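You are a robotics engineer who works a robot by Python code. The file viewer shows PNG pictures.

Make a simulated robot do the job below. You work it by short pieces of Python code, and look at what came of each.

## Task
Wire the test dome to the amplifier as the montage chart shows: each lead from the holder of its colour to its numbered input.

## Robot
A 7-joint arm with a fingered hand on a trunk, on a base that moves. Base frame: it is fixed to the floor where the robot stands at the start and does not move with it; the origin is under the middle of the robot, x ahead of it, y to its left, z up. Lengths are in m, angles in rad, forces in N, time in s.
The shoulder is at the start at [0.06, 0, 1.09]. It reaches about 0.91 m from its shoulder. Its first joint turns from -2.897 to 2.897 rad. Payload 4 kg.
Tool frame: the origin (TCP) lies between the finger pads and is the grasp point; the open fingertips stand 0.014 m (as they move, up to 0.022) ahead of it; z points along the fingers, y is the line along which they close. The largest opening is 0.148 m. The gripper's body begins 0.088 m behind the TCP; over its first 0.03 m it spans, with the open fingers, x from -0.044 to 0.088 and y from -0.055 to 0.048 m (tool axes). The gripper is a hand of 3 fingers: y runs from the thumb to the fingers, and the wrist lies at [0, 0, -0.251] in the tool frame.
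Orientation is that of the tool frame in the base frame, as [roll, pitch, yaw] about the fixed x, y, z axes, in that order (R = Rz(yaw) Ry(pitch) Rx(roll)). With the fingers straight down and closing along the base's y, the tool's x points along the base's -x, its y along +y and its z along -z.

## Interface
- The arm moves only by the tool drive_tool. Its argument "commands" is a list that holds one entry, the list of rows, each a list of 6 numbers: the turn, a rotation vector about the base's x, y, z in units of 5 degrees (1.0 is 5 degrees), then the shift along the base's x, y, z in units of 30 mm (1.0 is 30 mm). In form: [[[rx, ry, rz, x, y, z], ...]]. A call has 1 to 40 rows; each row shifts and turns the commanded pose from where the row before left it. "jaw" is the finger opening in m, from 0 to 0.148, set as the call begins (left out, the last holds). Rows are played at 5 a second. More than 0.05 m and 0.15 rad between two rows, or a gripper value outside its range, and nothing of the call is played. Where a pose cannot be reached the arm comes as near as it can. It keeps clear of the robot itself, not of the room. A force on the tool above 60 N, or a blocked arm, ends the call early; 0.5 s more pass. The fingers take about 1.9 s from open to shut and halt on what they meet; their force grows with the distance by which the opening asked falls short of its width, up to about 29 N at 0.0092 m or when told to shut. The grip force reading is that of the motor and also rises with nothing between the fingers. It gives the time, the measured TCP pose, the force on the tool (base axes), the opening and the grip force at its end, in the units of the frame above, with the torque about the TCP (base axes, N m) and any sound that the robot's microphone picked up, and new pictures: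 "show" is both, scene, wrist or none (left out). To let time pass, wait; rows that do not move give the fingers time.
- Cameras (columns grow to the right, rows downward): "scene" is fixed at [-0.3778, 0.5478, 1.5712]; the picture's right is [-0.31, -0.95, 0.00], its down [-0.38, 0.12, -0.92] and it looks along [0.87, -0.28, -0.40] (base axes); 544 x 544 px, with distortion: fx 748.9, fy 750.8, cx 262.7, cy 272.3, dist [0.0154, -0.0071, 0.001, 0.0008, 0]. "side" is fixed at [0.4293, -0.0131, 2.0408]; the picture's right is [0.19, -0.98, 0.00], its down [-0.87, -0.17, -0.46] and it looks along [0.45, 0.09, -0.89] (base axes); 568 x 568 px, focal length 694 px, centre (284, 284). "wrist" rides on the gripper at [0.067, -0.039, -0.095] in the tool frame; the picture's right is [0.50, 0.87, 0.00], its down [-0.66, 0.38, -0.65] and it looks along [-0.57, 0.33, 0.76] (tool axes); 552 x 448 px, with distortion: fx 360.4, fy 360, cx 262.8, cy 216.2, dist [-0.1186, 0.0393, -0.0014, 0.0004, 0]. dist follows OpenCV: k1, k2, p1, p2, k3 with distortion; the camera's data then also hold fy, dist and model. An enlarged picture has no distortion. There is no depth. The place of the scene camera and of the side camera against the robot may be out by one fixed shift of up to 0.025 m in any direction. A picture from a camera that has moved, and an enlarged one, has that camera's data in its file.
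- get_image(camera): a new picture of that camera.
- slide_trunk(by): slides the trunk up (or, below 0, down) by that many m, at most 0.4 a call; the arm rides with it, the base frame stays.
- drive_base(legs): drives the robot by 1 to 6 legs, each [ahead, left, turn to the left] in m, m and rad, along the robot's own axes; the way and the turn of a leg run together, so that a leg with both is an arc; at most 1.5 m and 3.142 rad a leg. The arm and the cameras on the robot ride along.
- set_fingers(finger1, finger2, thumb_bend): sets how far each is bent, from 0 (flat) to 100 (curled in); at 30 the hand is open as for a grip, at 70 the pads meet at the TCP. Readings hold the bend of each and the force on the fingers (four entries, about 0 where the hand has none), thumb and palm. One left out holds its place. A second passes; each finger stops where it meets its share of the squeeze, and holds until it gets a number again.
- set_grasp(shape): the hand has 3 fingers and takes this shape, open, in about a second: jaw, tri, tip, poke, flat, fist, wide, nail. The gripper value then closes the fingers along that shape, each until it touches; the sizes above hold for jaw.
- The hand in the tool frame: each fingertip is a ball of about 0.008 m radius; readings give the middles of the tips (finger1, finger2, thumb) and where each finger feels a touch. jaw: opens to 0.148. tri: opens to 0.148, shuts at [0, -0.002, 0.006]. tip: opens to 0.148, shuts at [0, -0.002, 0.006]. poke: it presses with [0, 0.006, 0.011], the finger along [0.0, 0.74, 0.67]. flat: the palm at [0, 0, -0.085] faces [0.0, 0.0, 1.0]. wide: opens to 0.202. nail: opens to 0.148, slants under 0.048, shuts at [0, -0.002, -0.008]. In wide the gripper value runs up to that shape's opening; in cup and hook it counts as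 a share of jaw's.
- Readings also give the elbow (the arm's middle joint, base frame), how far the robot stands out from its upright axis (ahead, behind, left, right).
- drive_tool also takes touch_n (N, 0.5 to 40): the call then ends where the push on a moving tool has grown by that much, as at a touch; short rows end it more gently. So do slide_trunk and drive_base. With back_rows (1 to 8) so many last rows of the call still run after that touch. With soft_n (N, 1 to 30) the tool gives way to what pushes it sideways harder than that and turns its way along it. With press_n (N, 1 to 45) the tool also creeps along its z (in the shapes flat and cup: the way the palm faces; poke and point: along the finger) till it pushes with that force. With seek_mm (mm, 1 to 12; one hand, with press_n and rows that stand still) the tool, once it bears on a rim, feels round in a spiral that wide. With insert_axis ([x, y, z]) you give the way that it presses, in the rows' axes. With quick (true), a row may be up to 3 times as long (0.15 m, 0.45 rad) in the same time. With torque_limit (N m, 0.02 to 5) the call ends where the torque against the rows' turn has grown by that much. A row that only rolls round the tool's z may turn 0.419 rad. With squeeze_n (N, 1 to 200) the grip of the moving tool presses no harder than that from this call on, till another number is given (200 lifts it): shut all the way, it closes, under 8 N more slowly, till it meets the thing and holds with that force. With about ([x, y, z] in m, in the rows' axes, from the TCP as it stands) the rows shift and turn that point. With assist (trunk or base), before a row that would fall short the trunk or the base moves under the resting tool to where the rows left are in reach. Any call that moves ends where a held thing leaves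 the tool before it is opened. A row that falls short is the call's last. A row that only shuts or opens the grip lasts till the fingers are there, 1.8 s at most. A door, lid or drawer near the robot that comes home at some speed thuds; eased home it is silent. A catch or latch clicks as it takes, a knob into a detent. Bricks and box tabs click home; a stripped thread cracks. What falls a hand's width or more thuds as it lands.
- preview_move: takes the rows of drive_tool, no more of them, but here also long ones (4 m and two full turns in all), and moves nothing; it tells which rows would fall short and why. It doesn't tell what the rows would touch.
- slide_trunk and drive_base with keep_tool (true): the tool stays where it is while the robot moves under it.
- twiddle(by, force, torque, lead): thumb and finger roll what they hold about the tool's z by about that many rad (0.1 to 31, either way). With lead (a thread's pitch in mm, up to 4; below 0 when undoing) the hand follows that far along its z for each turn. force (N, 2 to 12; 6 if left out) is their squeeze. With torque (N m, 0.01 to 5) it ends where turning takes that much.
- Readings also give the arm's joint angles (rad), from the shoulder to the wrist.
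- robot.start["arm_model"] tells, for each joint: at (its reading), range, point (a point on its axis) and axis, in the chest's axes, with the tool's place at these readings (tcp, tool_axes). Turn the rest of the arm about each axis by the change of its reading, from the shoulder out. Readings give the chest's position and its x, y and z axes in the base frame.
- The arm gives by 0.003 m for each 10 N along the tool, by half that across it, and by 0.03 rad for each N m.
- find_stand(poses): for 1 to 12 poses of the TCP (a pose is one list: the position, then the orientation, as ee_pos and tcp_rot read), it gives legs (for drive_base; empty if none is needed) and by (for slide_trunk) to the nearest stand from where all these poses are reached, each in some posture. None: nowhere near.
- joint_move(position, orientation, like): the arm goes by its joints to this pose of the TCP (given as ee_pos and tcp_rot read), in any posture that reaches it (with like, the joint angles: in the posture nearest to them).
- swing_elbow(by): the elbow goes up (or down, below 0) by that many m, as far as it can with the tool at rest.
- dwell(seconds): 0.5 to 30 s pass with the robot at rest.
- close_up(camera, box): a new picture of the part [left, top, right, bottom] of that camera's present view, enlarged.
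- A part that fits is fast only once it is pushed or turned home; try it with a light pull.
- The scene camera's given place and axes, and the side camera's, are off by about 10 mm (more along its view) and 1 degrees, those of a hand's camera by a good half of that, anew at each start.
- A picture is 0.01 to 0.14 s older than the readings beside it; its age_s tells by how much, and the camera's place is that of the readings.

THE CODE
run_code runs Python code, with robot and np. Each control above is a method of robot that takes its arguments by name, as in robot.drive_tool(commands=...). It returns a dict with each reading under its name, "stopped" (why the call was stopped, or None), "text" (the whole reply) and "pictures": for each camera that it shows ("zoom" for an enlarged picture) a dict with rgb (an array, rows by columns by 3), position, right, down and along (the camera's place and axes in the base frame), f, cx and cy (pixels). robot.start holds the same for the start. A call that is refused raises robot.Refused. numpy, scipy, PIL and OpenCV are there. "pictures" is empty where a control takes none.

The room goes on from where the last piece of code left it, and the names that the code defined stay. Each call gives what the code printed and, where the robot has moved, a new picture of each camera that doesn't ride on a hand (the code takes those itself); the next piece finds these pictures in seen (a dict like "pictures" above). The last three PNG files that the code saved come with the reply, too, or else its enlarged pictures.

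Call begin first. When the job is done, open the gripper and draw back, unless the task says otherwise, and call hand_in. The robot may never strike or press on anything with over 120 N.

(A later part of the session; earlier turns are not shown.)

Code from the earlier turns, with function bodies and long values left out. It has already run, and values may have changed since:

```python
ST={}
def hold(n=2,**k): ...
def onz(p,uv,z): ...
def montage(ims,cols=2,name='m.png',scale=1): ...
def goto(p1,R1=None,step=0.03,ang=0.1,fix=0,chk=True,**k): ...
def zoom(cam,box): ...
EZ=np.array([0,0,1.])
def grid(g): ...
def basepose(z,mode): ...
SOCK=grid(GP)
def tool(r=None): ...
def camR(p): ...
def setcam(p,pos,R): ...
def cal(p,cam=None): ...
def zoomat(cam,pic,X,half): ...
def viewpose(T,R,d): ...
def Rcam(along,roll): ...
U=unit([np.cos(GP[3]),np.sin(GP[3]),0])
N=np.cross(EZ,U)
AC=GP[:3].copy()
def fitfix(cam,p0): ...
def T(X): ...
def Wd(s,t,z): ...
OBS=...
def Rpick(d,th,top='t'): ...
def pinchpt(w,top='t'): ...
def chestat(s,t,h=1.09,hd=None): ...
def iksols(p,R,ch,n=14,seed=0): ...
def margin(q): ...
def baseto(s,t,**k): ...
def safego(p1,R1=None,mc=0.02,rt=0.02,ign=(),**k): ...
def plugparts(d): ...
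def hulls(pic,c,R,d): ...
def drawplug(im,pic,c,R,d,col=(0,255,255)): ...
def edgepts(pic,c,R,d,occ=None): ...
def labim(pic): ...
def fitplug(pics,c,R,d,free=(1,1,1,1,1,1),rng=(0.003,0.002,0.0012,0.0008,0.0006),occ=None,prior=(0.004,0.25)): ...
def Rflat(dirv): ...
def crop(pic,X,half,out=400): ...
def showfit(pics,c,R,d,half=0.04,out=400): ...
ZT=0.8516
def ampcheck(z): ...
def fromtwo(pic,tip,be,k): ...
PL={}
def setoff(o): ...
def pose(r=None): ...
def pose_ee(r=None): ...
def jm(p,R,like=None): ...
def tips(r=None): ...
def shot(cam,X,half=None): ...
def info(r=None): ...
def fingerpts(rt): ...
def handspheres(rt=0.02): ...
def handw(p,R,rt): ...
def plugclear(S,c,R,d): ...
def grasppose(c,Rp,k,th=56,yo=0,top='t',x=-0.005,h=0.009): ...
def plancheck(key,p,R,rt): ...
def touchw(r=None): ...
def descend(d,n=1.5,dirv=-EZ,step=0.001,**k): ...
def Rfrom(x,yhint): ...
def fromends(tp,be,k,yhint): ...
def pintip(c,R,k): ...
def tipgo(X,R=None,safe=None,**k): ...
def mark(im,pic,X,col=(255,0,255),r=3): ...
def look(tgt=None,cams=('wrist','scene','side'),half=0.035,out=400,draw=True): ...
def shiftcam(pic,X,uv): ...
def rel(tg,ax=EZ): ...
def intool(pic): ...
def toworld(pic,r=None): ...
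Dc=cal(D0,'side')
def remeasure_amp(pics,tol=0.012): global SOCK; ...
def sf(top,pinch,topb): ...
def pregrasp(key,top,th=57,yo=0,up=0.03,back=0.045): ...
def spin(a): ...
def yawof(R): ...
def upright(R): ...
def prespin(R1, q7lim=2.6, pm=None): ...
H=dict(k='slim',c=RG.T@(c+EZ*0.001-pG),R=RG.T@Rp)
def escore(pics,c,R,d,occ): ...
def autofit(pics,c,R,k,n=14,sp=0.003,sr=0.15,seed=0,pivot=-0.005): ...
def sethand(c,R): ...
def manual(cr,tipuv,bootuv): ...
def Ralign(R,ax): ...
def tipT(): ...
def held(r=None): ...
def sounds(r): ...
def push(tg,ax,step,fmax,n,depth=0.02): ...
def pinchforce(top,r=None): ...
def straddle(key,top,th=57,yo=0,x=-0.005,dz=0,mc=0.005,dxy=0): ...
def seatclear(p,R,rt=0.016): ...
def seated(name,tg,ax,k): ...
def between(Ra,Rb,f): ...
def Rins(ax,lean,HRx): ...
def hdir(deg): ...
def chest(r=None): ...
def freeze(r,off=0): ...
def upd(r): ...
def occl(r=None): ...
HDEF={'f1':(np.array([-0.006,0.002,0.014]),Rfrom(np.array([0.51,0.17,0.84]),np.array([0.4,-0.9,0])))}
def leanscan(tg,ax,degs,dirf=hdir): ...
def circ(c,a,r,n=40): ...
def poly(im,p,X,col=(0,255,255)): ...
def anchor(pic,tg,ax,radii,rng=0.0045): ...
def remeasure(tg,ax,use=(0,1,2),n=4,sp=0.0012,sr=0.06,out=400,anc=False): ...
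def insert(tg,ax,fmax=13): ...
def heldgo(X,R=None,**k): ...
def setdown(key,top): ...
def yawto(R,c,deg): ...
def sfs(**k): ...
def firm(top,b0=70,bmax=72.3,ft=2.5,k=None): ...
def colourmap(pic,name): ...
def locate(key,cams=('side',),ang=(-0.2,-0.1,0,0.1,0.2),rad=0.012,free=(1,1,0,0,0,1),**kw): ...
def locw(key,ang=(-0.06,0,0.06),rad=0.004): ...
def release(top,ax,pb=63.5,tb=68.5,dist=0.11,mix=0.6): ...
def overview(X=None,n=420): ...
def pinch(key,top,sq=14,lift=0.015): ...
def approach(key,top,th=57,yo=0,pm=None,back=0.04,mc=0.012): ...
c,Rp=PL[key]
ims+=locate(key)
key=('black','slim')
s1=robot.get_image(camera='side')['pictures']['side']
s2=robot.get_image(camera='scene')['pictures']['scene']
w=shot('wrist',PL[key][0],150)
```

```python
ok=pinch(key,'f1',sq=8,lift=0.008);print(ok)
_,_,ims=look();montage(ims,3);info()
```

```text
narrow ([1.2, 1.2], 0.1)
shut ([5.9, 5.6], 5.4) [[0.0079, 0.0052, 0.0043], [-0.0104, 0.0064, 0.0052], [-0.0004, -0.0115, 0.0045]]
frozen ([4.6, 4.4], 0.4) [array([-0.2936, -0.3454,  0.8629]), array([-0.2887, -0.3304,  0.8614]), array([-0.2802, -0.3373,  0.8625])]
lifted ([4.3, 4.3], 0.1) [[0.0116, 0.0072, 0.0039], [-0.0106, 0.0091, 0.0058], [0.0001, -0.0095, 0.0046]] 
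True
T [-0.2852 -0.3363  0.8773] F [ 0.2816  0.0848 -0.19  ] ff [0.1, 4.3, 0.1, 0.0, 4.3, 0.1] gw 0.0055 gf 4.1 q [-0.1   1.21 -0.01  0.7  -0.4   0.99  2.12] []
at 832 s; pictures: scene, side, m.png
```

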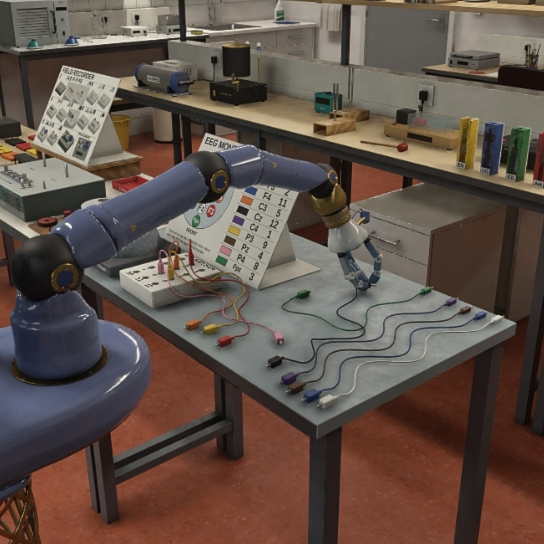

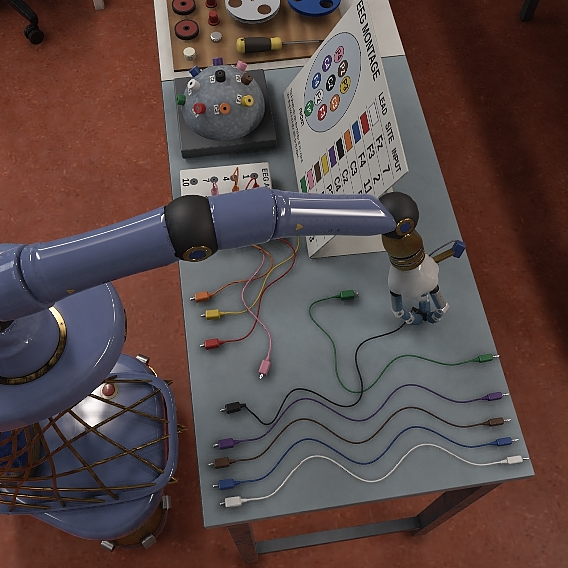

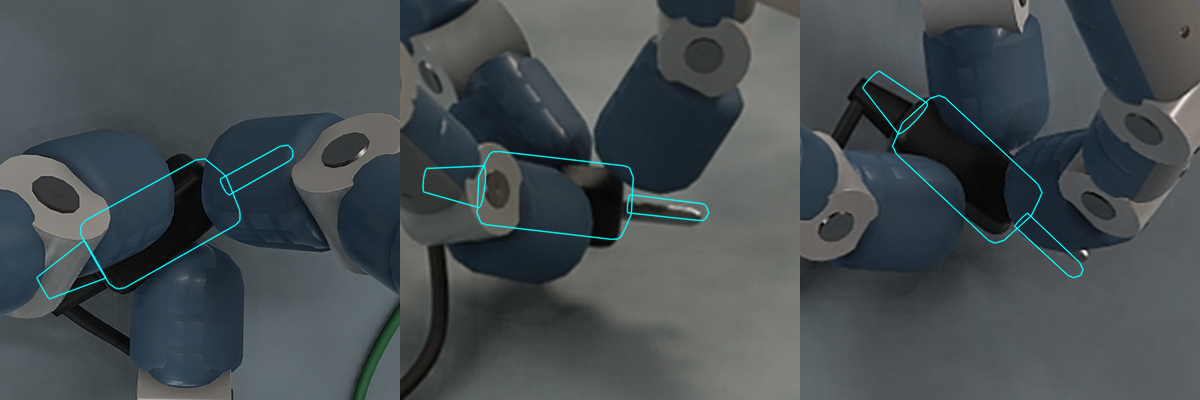

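```python
p,R=pose();c,_=held();R1=yawto(R,c,-88)
r=heldgo(Wd(-0.29,-0.372,c[2]+0.003),R1,mc=0.003,step=0.008,ang=0.08);hold(1);info()
setdown(key,'f1')
safego(pose()[0]+EZ*0.12,mc=0.005);hold(1)
ims=locate(key,ang=(-0.6,-0.4,-0.2,0,0.2,0.4));montage(ims+[shot('side',PL[key][0],70)],2)
```

```text
T [-0.2896 -0.3716  0.8794] F [-0.1582 -0.0313 -0.07  ] ff [0.1, 4.3, 0.0, 0.0, 4.3, 0.0] gw 0.0054 gf 3.9 q [ 0.18  1.26  0.43  0.64 -0.36  0.86  0.89] []
down [-0.2906 -0.3724  0.8592] [array([-0.2862, -0.3837,  0.8652]), array([-0.2967, -0.3715,  0.8624]), array([-0.2855, -0.3682,  0.8631])]
ik err 0.004385199123608794
PREVIEW: would fall short: row 5 (row 5: the arm is stretched; short by 0.022 m and 0.0 rad; the last pose is in reach with the trunk moved by 0.05 m; with assist the robot looks for a place from which the rows are in reach)
fingertips at the last pose, as now bent (base frame): [[1.006, -0.225, 1.03], [0.978, -0.211, 1.018], [1.007, -0.194, 1.018]]
Traceback (most recent call last):
  File "code114", line 4, in <module>
    safego(pose()[0]+EZ*0.12,mc=0.005);hold(1)
    ~~~~~~^^^^^^^^^^^^^^^^^^^^^^^^^^^^
RuntimeError: preview
at 842 s; pictures: scene, side
```

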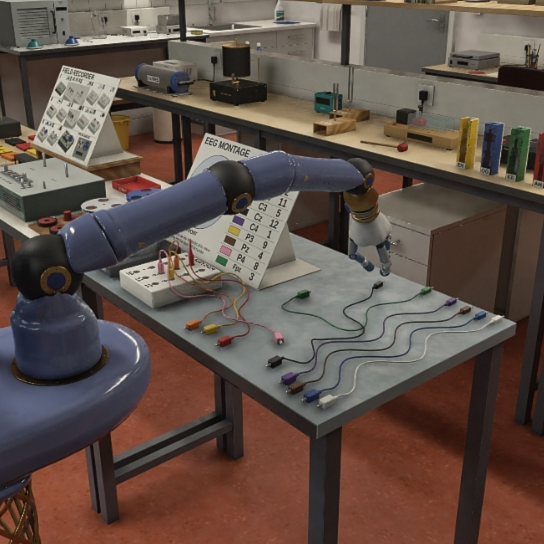

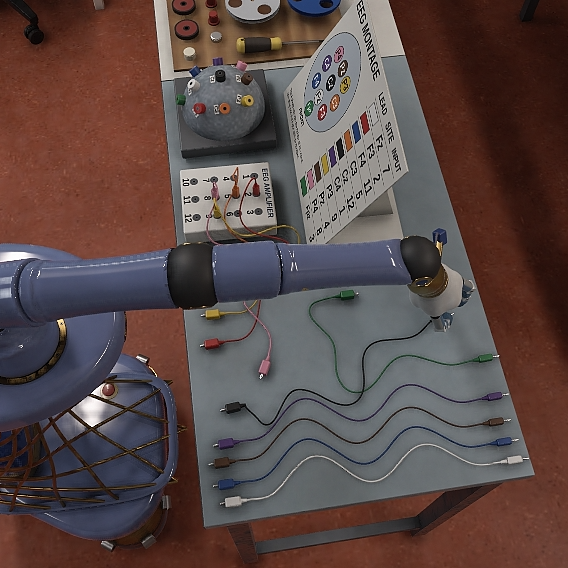

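```python
safego(pose()[0]+EZ*0.06+N*0.08,mc=0.005);safego(Wd(-0.33,-0.2,1.05),mc=0.005);hold(1)
ims=locate(key,ang=(-0.6,-0.4,-0.2,0,0.2,0.4))
ims+=approach(key,'f1',57,0);montage(ims+[shot('side',PL[key][0],70)],3)
```

```text
('black', 'slim') at [-0.2904 -0.3713  0.8571] moved [0.2 1.1 0. ] dir -76 edge 0.61 col 0.85
check ({}, {'table': 0.0007})
T [-0.3015 -0.3287  0.9002] F [-0.1708 -0.006   0.24  ] ff [0.0, 0.0, 0.0, 0.0, 0.0, 0.1] gw 0.0244 gf 0.0 q [ 0.52  0.98  0.54  1.59 -0.38 -0.24  0.81] []
('black', 'slim') at [-0.291  -0.374   0.8551] moved [-0.6 -2.7  0. ] dir -75 edge 0.58 col 0.51
at 851 s; pictures: scene, side, m.png
```

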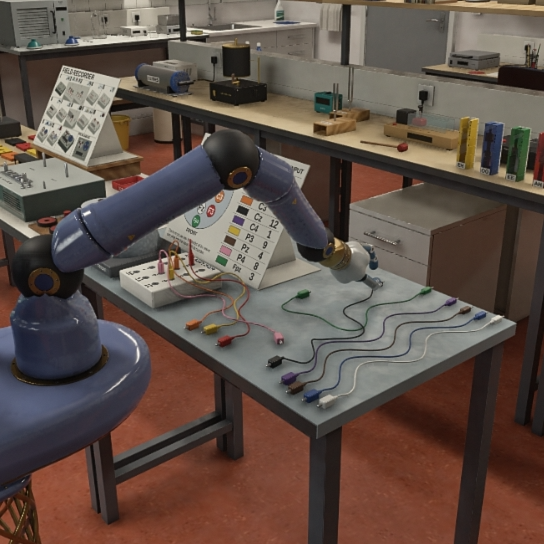

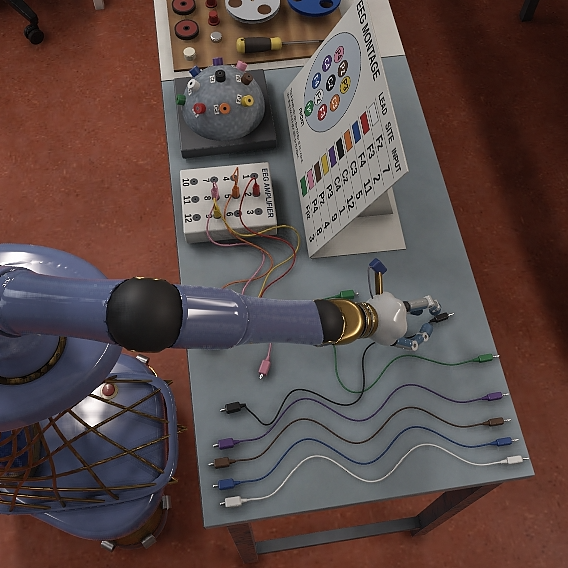

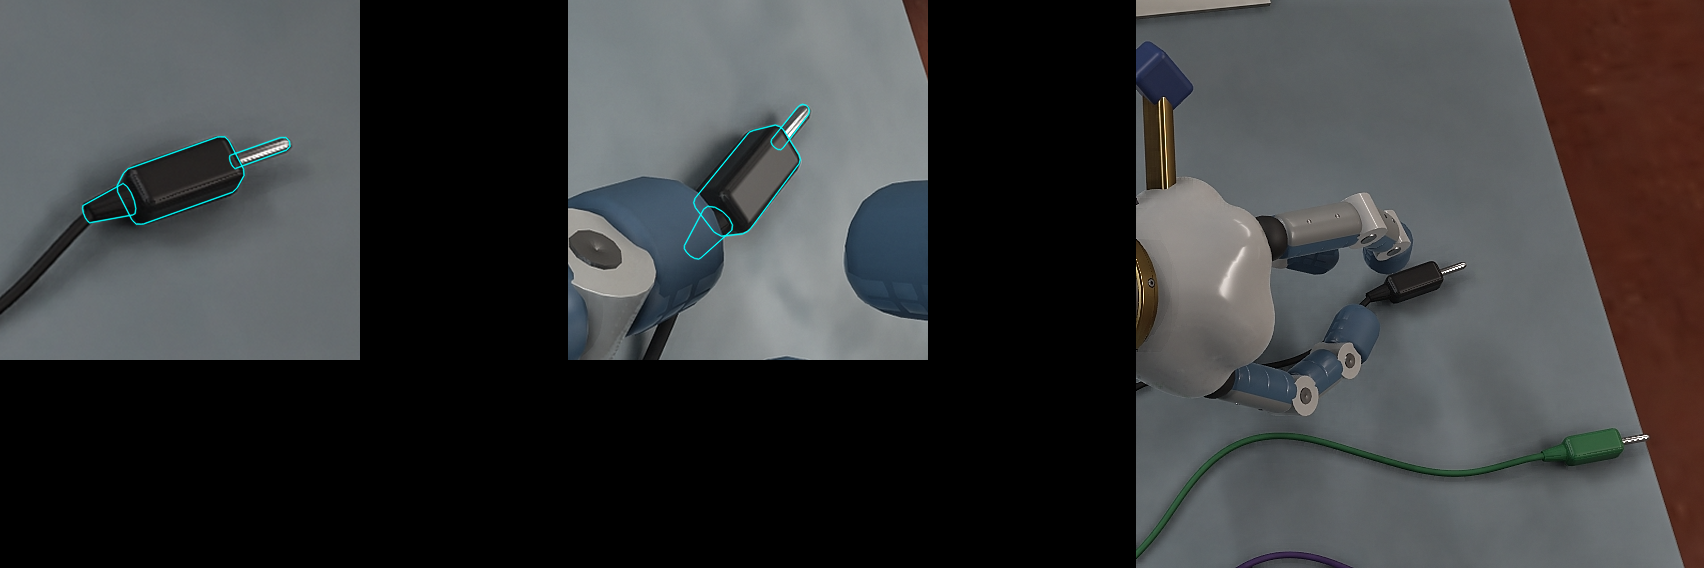

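```python
ok=straddle(key,'f1',57,0,x=-0.004);print(ok)
if ok:
    ok=pinch(key,'f1');print(ok)
    _,_,ims=look();montage(ims,3);info()
    tg=SOCK[11];H['c'],H['R']=HDEF['f1'];leanscan(tg,EZ,[-30,0,30,45,60,90,120])
```

```text
straddle tips z [0.8599 0.8597] touch [None, None, array([-0.2767, -0.3681,  0.8507])] [0.0, 0.0, 0.0, 0.1, 1.1, 0.0]
True
narrow ([2.4, 2.3], 0.1)
shut ([8.7, 8.4], 1.9) [[0.0035, 0.0018, 0.0001], [-0.01, 0.0084, 0.0052], [0.0003, -0.0127, 0.006]]
frozen ([8.9, 8.9], 0.0) [None, array([-0.2981, -0.3709,  0.8621]), array([-0.286 , -0.3672,  0.8611])]
lifted ([8.9, 8.9], 0.0) [[0.0094, 0.0055, 0.0047], [-0.0099, 0.0076, 0.0032], [0.0003, -0.0127, 0.006]] 
True
T [-0.2926 -0.3687  0.8845] F [-0.1615 -0.104  -0.05  ] ff [0.0, 8.9, 0.1, 0.1, 8.9, 0.0] gw 0.0071 gf 8.9 q [ 0.48  1.11  0.57  1.38 -0.41 -0.14  0.79] []
-30 seat -0.0065 ik 0.000 [-0.62  0.77  0.19  1.51 -0.27  1.44  1.11] {'amp': 0.002}
0 seat 0.0091 ik 0.000 [-0.73  0.68  0.2   1.69 -0.48  1.3   0.85] {'amp': 0.002}
30 seat 0.0121 ik 0.000 [-0.87  0.54  0.13  1.94 -0.67  1.06  0.6 ] {'amp': 0.002}
45 seat 0.0158 ik 0.000 [-1.02  0.46 -0.01  2.09 -0.74  0.88  0.46] {'amp': 0.002}
60 seat 0.0190 ik 0.000 [-1.34  0.41 -0.36  2.22 -0.76  0.65  0.27] {'amp': 0.002}
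90 seat 0.0247 ik 0.000 [-1.93  0.5  -1.11  2.47 -0.16  0.08 -0.79] {'amp': 0.002}
120 seat 0.0220 ik 0.021 [-1.19  0.23 -0.54  2.51 -0.27 -0.08 -1.45] {'amp': 0.005}
at 866 s; pictures: scene, side, m.png
```

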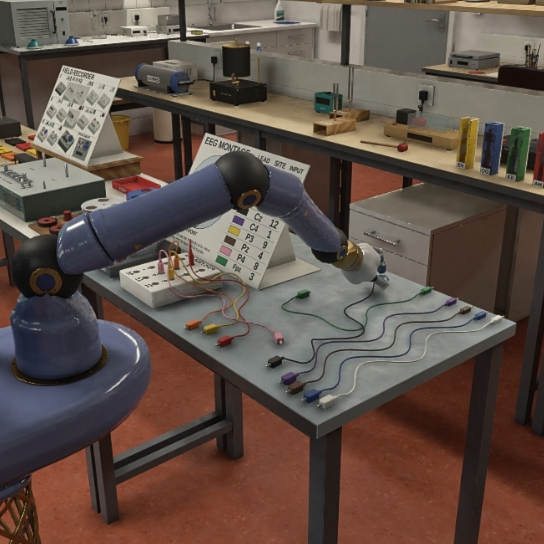

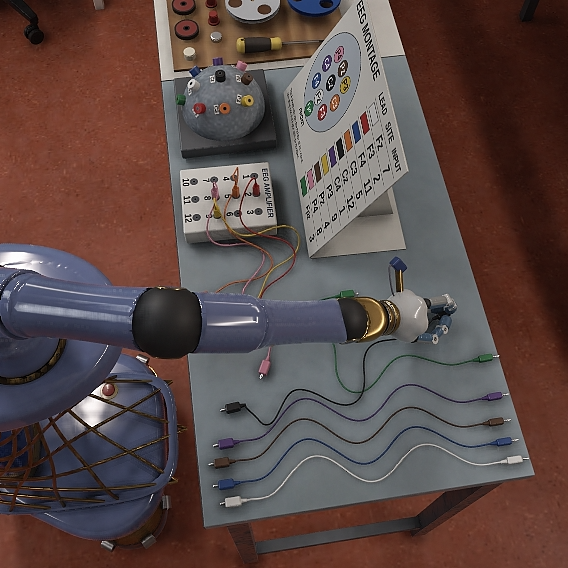

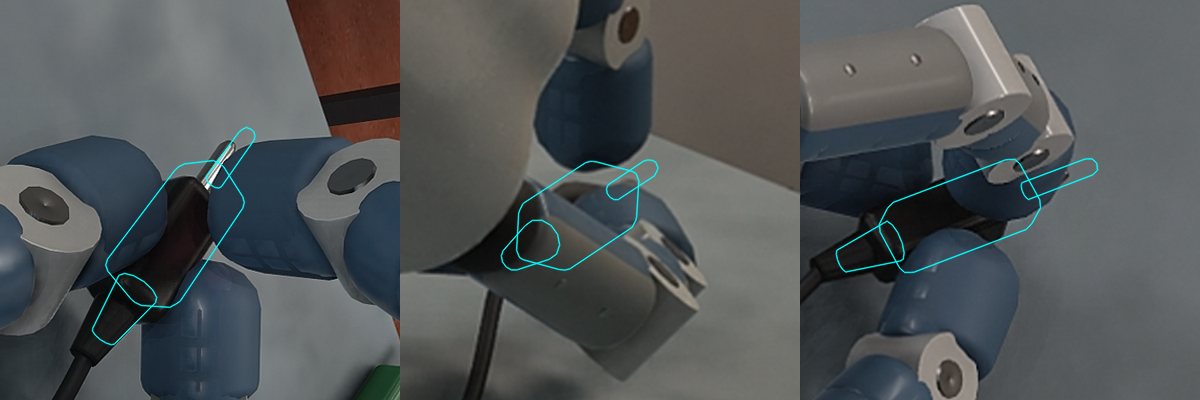

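```python
Ra=pose()[1];Rb=Rins(EZ,hdir(25),H['R'])
safego(pose()[0]+EZ*0.05+N*0.02,mc=0.003,step=0.015)
safego(Wd(-0.31,-0.24,1.04),between(Ra,Rb,0.3))
safego(Wd(-0.27,-0.06,1.07),between(Ra,Rb,0.7))
tipgo(tg+EZ*0.08-U*0.06,Rb,safe=0.015);hold(2);print(pinchforce('f1'))
H['c']=H['c']-H['R'][:,0]*0.003
ims=remeasure(tg,EZ,n=10,sp=0.003,sr=0.12);montage(ims,3)
```

```text
([9.0, 9.0], 0.0)
hand c [-0.0054 -0.0024  0.0078] x [0.5027 0.3242 0.8014] alpha 36.7
fit (0.53, 0.92) rel (array([-55.9,   1.6,  82.8]), 82.8, 9.3)
at 874 s; pictures: scene, side, m.png
```

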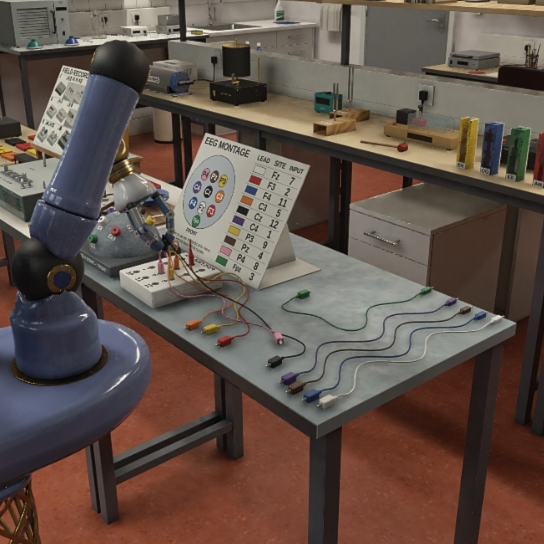

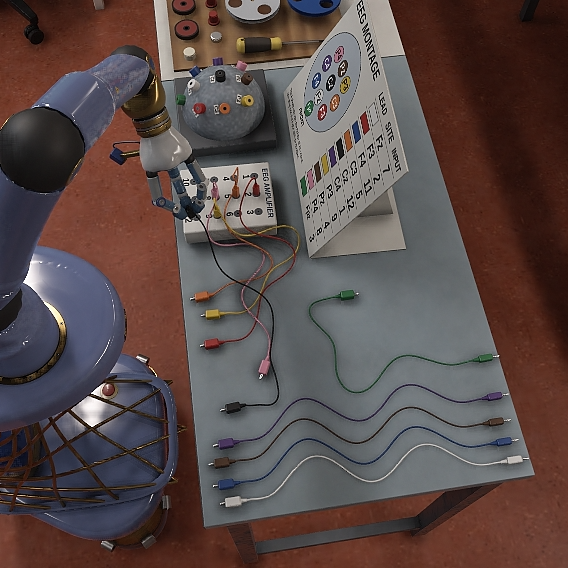

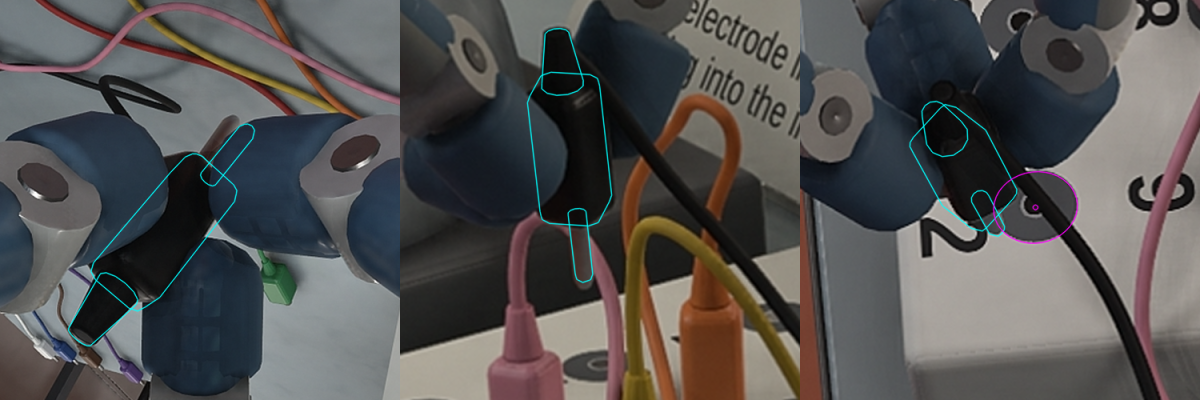

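```python
cr=ST['cr'];k_=1.25
c_,R_,q=manual(cr,{0:(236*k_,117*k_),1:(183*k_,289*k_)},{0:(80*k_,343*k_),1:(157*k_,25*k_),2:(143*k_,92*k_)});sethand(c_,R_);print(q)
def tiprel():
    c,R=held();return ((tips()-c)@R*1000).round(1)
print(tiprel())
Rb=Ralign(pose()[1],EZ)
tipgo(tg+EZ*0.035,Rb,safe=0.012,fix=1,step=0.015);hold(2)
ims=remeasure(tg,EZ,n=6,anc=True);print(tiprel());montage(ims,3)
```

```text
manual [0.0, 0.0] [0.0014, 0.0003, 0.0015] 0.051
hand c [-0.0057 -0.0037  0.008 ] x [0.4918 0.2559 0.8323] alpha 33.7
(0.54, 0.91)
[[  7.1  -4.4  16. ]
 [ -1.9 -11.8   1.7]
 [ -1.   10.2   4.2]]
anchor [([-2.2, -0.3], 0.69, 60), None, ([-0.3, -0.3], 0.86, 60)]
hand c [-0.0051 -0.0015  0.0085] x [0.4935 0.2772 0.8244] alpha 34.5
fit (0.64, 0.93) rel (array([ 2.4, -1.3, 34.7]), 34.7, 1.1)
[[  6.   -2.   15.4]
 [ -3.  -10.    1.4]
 [ -2.5  12.    3.2]]
at 877 s; pictures: scene, side, m.png
```

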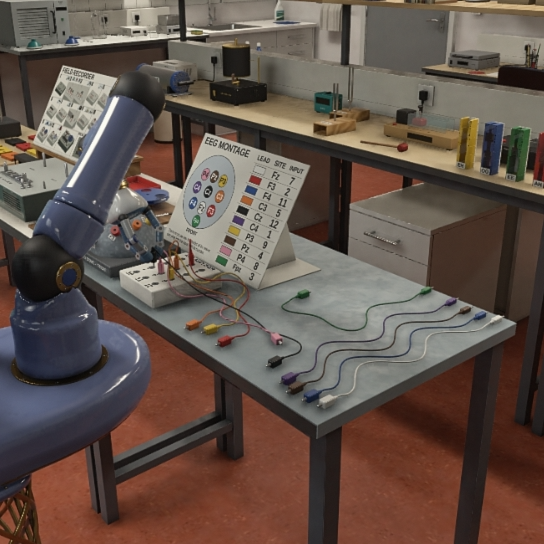

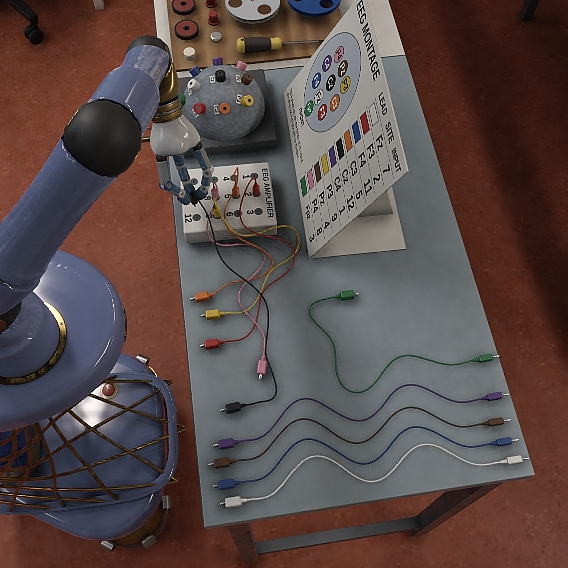

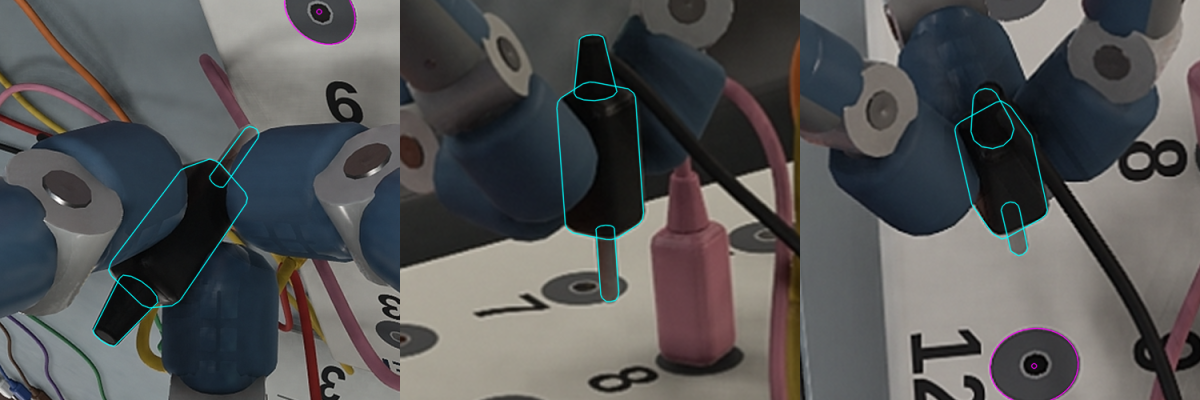

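```python
tipgo(tg+EZ*0.006,Ralign(pose()[1],EZ),fix=1,step=0.008);hold(2)
ims=remeasure(tg,EZ,n=6,anc=True);print(tiprel());montage(ims,3);info()
```

```text
anchor [([-1.8, -0.8], 0.81, 52), ([0.1, 0.0], 0.99, 60), ([0.0, -0.3], 0.99, 52)]
hand c [-0.0052 -0.0018  0.0082] x [0.4937 0.2639 0.8286] alpha 34.0
fit (0.54, 0.99) rel (array([-0.3,  0.9,  6.1]), 6.1, 0.7)
[[  6.2  -1.2  15.5]
 [ -2.8 -10.1   2.1]
 [ -2.   12.    2.3]]
T [-0.0346  0.0679  0.9327] F [-0.1418  0.2375 -0.02  ] ff [0.0, 9.0, 0.0, 0.1, 9.0, 0.0] gw 0.0071 gf 8.5 q [-0.29  0.81  0.91  1.79 -0.96  1.53  0.82] []
at 880 s; pictures: scene, side, m.png
```

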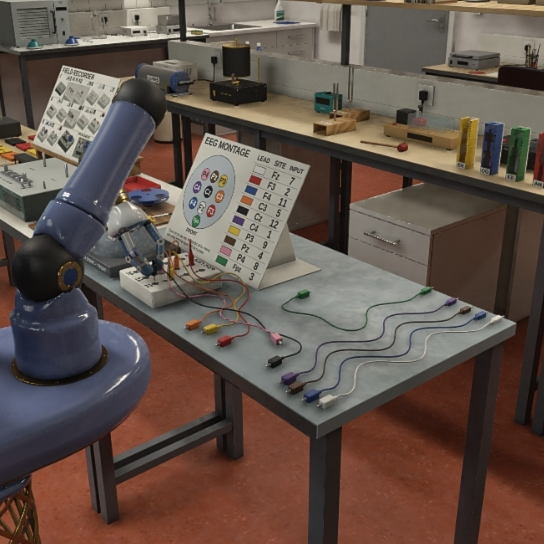

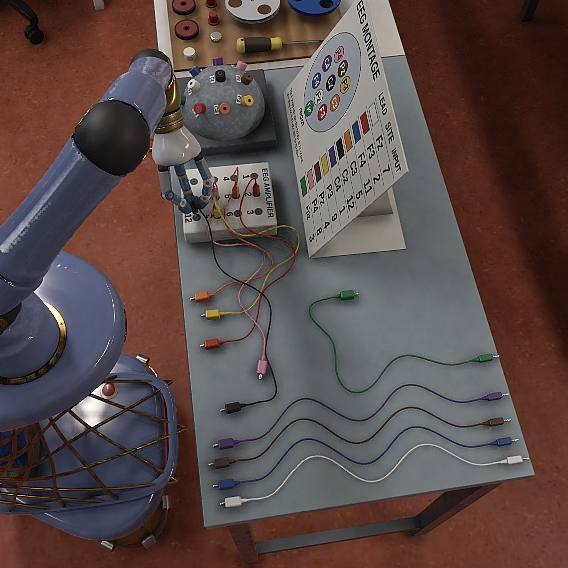

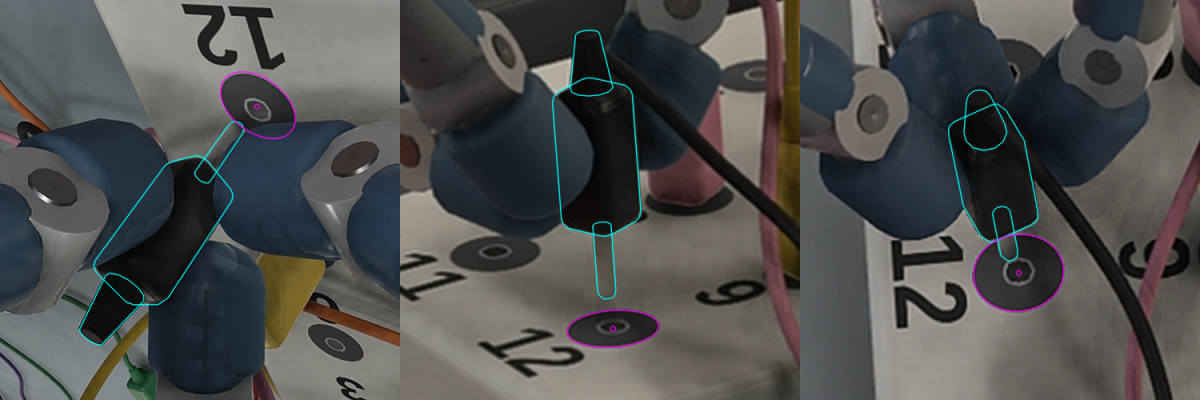

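```python
ok=insert(tg,EZ);print(ok);_,_,ims=look(tg);montage(ims,3);info()
```

```text
(array([ 0.4, -0.7,  2. ]), 2.0, 0.2)
(array([ 0.1, -1.1,  0.4]), 0.4, 0.1) Fax 0.4 lat 0.5 0.0 9.0 9.0  
(array([-0.4, -1.1, -2.4]), -2.4, 0.2) Fax -0.3 lat 0.7 0.0 8.8 9.2  
(array([ 1.2, -0.2, -3.4]), -3.4, 0.2) Fax 2.3 lat 0.4 0.0 8.9 9.4  
(array([-0.2, -1.1, -6.1]), -6.1, 0.1) Fax 1.2 lat 1.0 0.0 9.0 9.5  
(array([-0.1, -1.4, -7.2]), -7.2, 0.1) Fax 2.4 lat 0.9 0.1 8.7 9.8  
(array([ 0.6, -0.5, -9.6]), -9.6, 0.1) Fax 5.1 lat 1.2 0.1 9.3 9.8  
(array([  0.6,  -1.8, -10.4]), -10.4, 0.2) Fax 7.0 lat 1.7 0.0 9.3 10.8  
(array([  0.2,  -1.6, -12.5]), -12.5, 0.2) Fax 7.2 lat 1.7 0.4 9.7 10.7  
(array([  0.8,  -1.3, -14.3]), -14.3, 0.1) Fax 9.5 lat 2.4 2.8 7.9 9.3 snap 
True
T [-0.0338  0.0658  0.9124] F [0.163  2.3714 9.5   ] ff [2.8, 7.9, 0.0, 0.1, 9.3, 0.0] gw 0.0053 gf 9.8 q [-0.3   0.84  0.88  1.8  -0.98  1.48  0.85] [('heard', 'snap')]
at 891 s; pictures: scene, side, m.png
```

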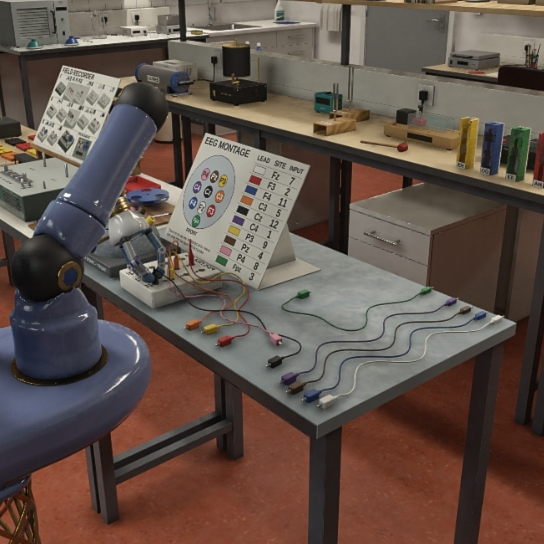

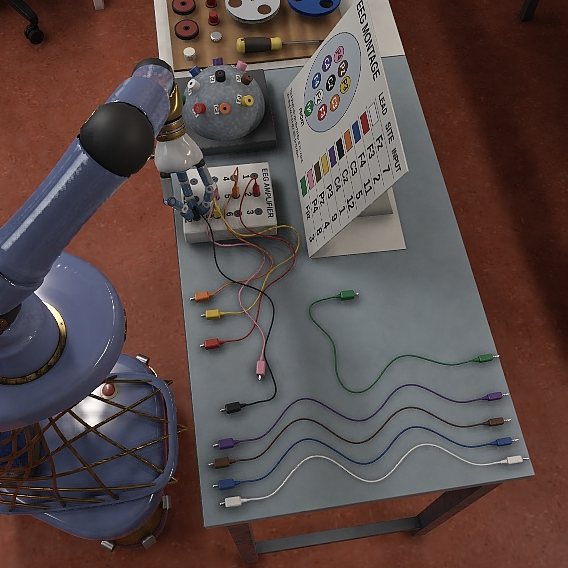

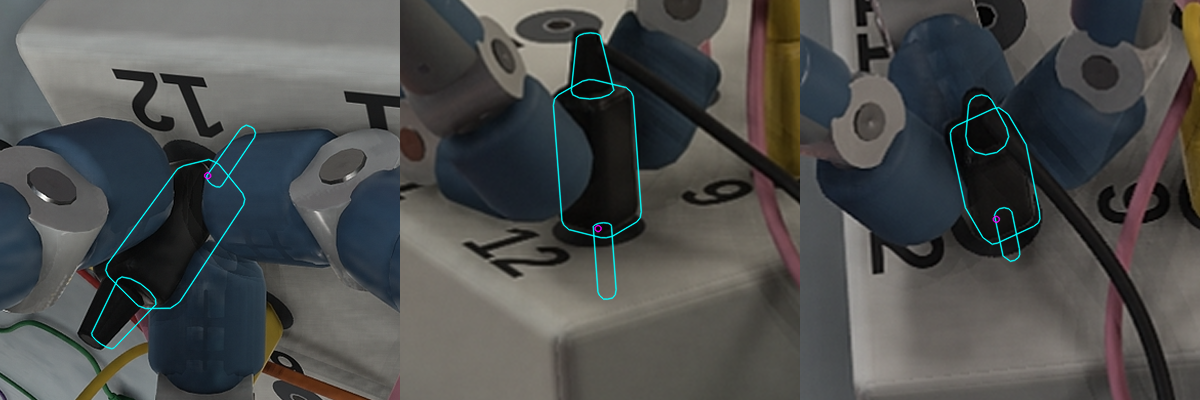

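```python
ok=release('f1',EZ,pb=64);print(ok)
if ok:
    seated('black',tg,EZ,'slim');del PL[key]
    safego(Wd(-0.25,0.0,1.12),upright(pose()[1]));hold(1)
    remeasure_amp([shot('side',AC,55)])
    montage(overview(n=520)+[shot('side',Wd(-0.3,-0.1,ZT),110)],3)
```

```text
opened [ 0.3156 -0.3169  5.9   ] [5.5, 0.0, 0.0, 0.0, 0.0, 0.0]
up None [ 0.5701  0.4415 -0.8   ] 
up None [-0.3467  0.5383  0.2   ] 
True
Traceback (most recent call last):
  File "code121", line 5, in <module>
    remeasure_amp([shot('side',AC,55)])
    ~~~~~~~~~~~~~^^^^^^^^^^^^^^^^^^^^^^
  File "code52", line 17, in remeasure_amp
    P=np.array(P);s=least_squares(lambda x:(grid(np.r_[x[:2],GP[2],x[2],GP[4:]])[Q]-P)[:,:2].ravel()/0.0004,[GP[0],GP[1],GP[3]],loss='soft_l1')
                    ~~~~~~~~~~~~~^^^^^^^^^^^^^^^^^^^^^^^^^^^^^^^^^^^^^^^^^^^^^^^^^^^^^^^^^^^^^^^^^^^^^^^^^^^^^^^^^^^^^^^^^^^^^^^^^^^^^^^^^^^^^^
  File "code52", line 17, in <lambda>
    P=np.array(P);s=least_squares(lambda x:(grid(np.r_[x[:2],GP[2],x[2],GP[4:]])[Q]-P)[:,:2].ravel()/0.0004,[GP[0],GP[1],GP[3]],loss='soft_l1')
                                            ~~~~~~~~~~~~~~~~~~~~~~~~~~~~~~~~~~~~~~~^~
ValueError: operands could not be broadcast together with shapes (0,3) (0,)
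at 902 s; pictures: scene, side, 1232_zoom.png
```

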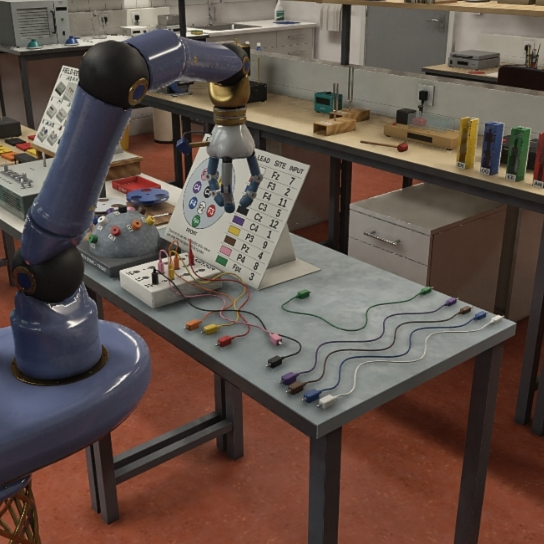

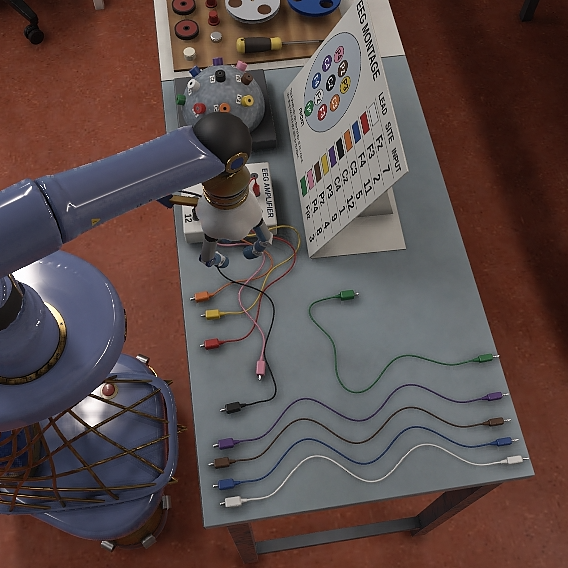

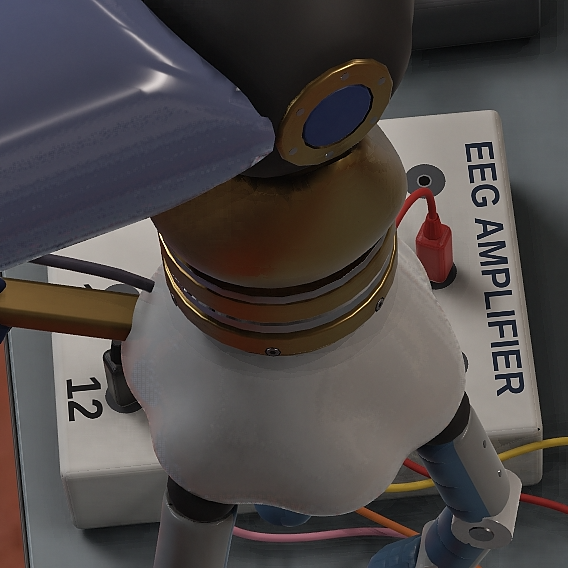

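```python
key=('green','slim')
ims=locate(key,ang=(-0.2,-0.1,0,0.1,0.2))
ims+=approach(key,'f1',57,0,pm=Wd(-0.36,-0.2,1.06))
remeasure_amp([shot('side',AC,55)])
montage(ims+overview(n=500),2)
```

```text
('green', 'slim') at [-0.3787 -0.4332  0.8571] moved [-0. -1.  0.] dir -87 edge 0.7 col 0.78
check ({}, {'table': 0.0007})
T [-0.3798 -0.3881  0.901 ] F [ 0.1897 -0.032  -0.16  ] ff [0.0, 0.0, 0.0, 0.0, 0.0, 0.1] gw 0.0238 gf 0.0 q [ 0.35  1.05  0.25  1.28 -0.77 -0.17  1.47] []
('green', 'slim') at [-0.3777 -0.4314  0.8551] moved [1.  1.8 0. ] dir -85 edge 0.73 col 0.49
amp 3 [-1.5  3.5] turn -0.18 res 0.07
at 912 s; pictures: scene, side, m.png
```

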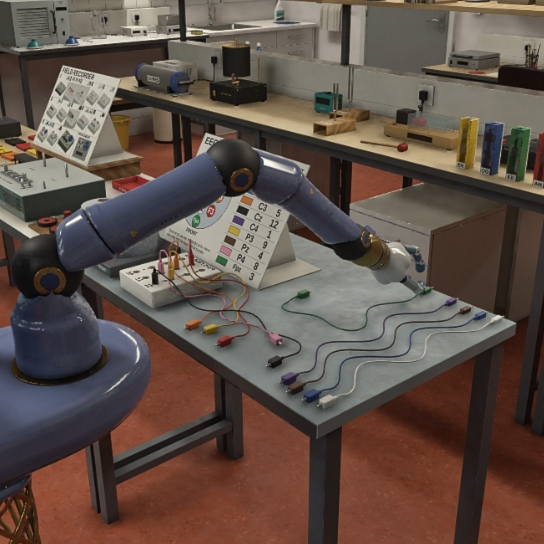

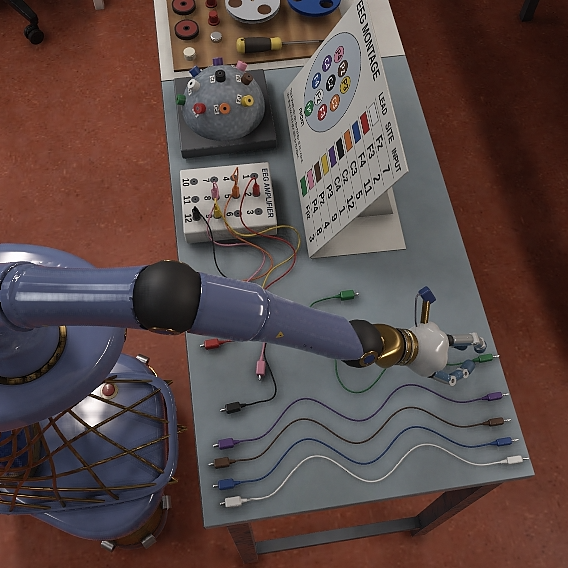

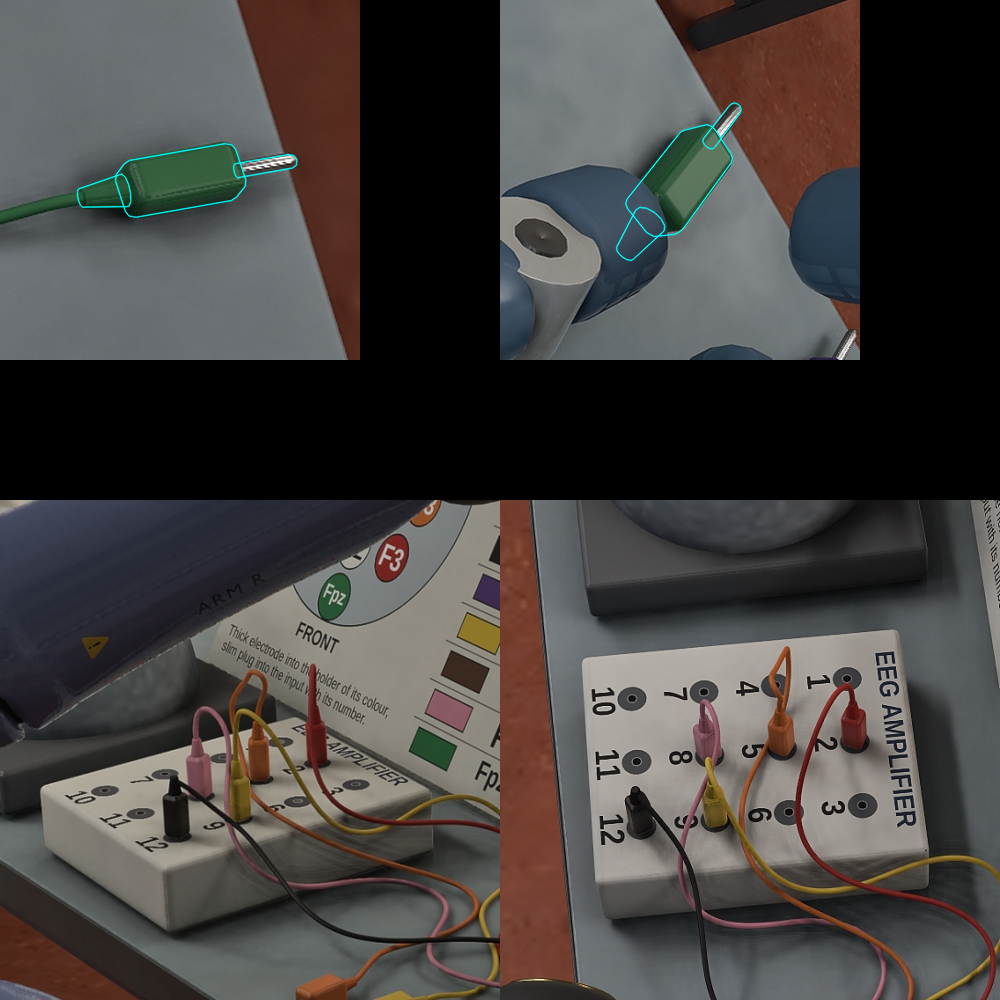

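```python
ok=straddle(key,'f1',57,0,x=-0.005);print(ok)
if ok:
    ok=pinch(key,'f1');print(ok)
    _,_,ims=look();montage(ims,3);info()
    tg=SOCK[2];H['c'],H['R']=HDEF['f1'];leanscan(tg,EZ,[-135,-110,-90,-70,-55,-40,-25,0,30,45,60,90,120,150,180])
```

```text
straddle tips z [0.8574 0.8567] touch [None, None, array([-0.3623, -0.4293,  0.8472])] [0.0, 0.0, 0.0, 0.0, 2.1, 0.0]
True
narrow ([2.8, 2.7], 0.0)
shut ([12.6, 12.1], 6.5) [[0.0031, 0.0023, 0.0009], [-0.01, 0.0076, 0.0052], [-0.0003, -0.0117, 0.005]]
frozen ([13.0, 13.5], 0.1) [None, array([-0.3856, -0.4273,  0.8579]), array([-0.3737, -0.4262,  0.8563])]
lifted ([12.8, 12.8], 0.0) [[0.0097, 0.006, 0.0051], [-0.0093, 0.0088, 0.004], [0.0, -0.0121, 0.0032]] 
True
T [-0.3781 -0.4254  0.8799] F [ 0.0718 -0.4777 -0.46  ] ff [0.0, 12.8, 0.1, 0.0, 12.8, 0.0] gw 0.0049 gf 13.3 q [ 0.45  1.26  0.55  1.01 -0.95  0.02  1.37] []
-135 seat 0.0185 ik 0.000 [0.12 0.92 0.6  1.35 0.04 1.23 2.35] {'amp': 0.002, 'chart': 0.002, 'chartprop': 0.024}
-110 seat 0.0072 ik 0.000 [-0.01  1.07  0.63  1.06 -0.14  1.54  2.1 ] {'amp': 0.002, 'chart': 0.0, 'chartprop': 0.022}
-90 seat -0.0013 ik 0.000 [-0.14  1.16  0.64  0.86 -0.28  1.74  1.86] {'amp': 0.002, 'chart': 0.014}
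-70 seat -0.0056 ik 0.000 [-0.25  1.21  0.64  0.74 -0.43  1.86  1.58] {'amp': 0.002}
-55 seat 0.0007 ik 0.000 [-0.31  1.21  0.63  0.74 -0.54  1.88  1.38] {'amp': 0.002}
-40 seat 0.0083 ik 0.000 [-0.34  1.17  0.64  0.83 -0.64  1.85  1.2 ] {'amp': 0.002}
-25 seat 0.0022 ik 0.000 [-0.36  1.11  0.64  0.97 -0.73  1.78  1.04] {'amp': 0.002}
0 seat -0.0129 ik 0.000 [-0.35  0.99  0.66  1.26 -0.88  1.61  0.81] {'amp': 0.002}
30 seat 0.0006 ik 0.000 [-0.32  0.82  0.68  1.62 -1.05  1.34  0.56] {'amp': 0.002}
45 seat -0.0118 ik 0.000 [-0.3   0.72  0.66  1.79 -1.13  1.17  0.44] {'amp': 0.002}
60 seat -0.0039 ik 0.000 [-0.33  0.6   0.56  1.94 -1.19  0.94  0.3 ] {'amp': 0.002}
90 seat -0.0055 ik 0.000 [-1.    0.43 -0.38  2.18 -1.07  0.22 -0.19] {'amp': 0.002}
120 seat 0.0139 ik 0.000 [ 0.05  0.42  0.58  2.25  1.3  -0.18  2.94] {'amp': 0.002}
150 seat 0.0208 ik 0.000 [0.11 0.47 0.45 2.13 0.87 0.26 2.79] {'amp': 0.002}
180 seat 0.0265 ik 0.000 [0.22 0.63 0.52 1.87 0.45 0.63 2.67] {'amp': 0.002}
at 927 s; pictures: scene, side, m.png
```

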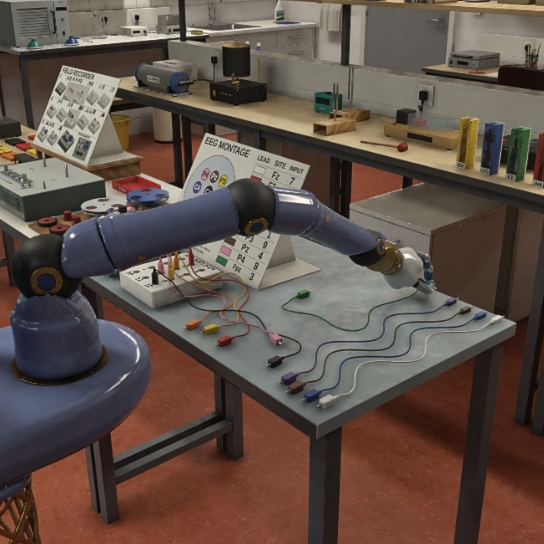

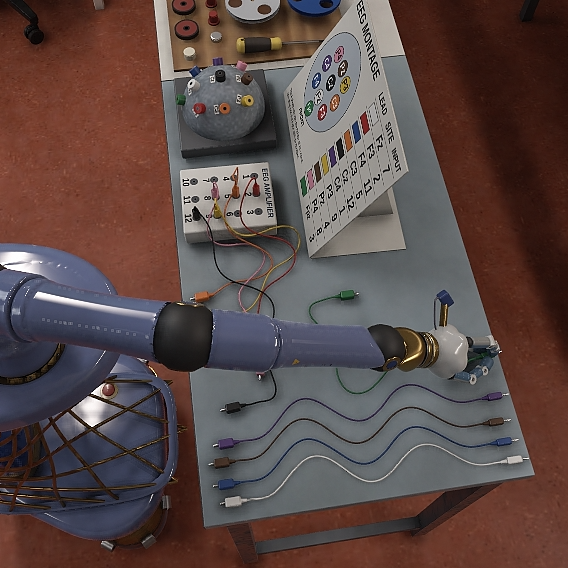

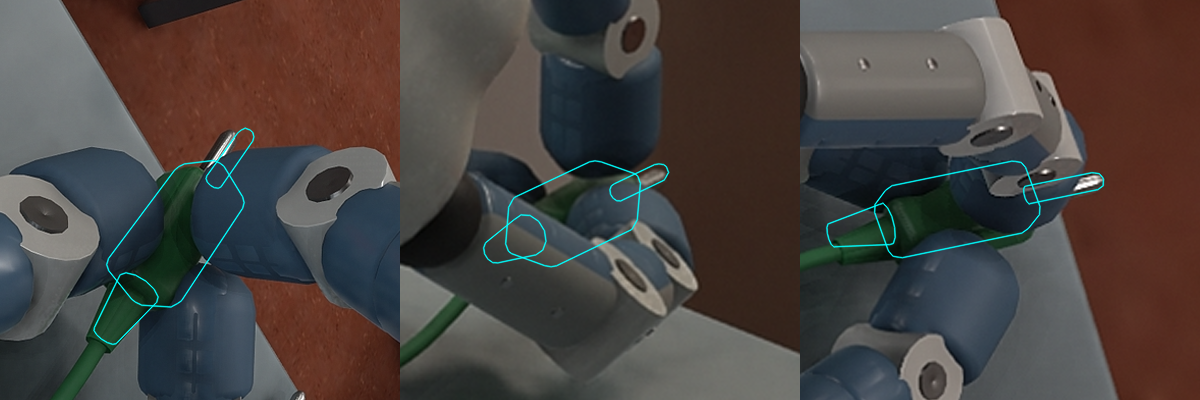

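```python
Ra=pose()[1];Rb=Rins(EZ,hdir(-40),H['R'])
safego(pose()[0]+EZ*0.05+N*0.04,mc=0.003,step=0.015)
safego(Wd(-0.36,-0.24,1.04),between(Ra,Rb,0.3))
safego(Wd(-0.27,-0.08,1.07),between(Ra,Rb,0.7))
tipgo(tg+EZ*0.09-U*0.06,Rb,safe=0.015);hold(2);print(pinchforce('f1'))
ims=remeasure(tg,EZ,n=10,sp=0.003,sr=0.12);montage(ims,3);print(tiprel())
```

```text
([13.0, 12.9], 0.1)
hand c [-0.0014 -0.0005  0.0102] x [0.5305 0.237  0.8139] alpha 35.5
fit (0.72, 0.87) rel (array([-51.8,  -1.4,  92.2]), 92.2, 3.9)
[[  3.3  -0.8  13.4]
 [ -6.3 -11.4   2. ]
 [ -7.7  11.2   0.8]]
at 935 s; pictures: scene, side, m.png
```

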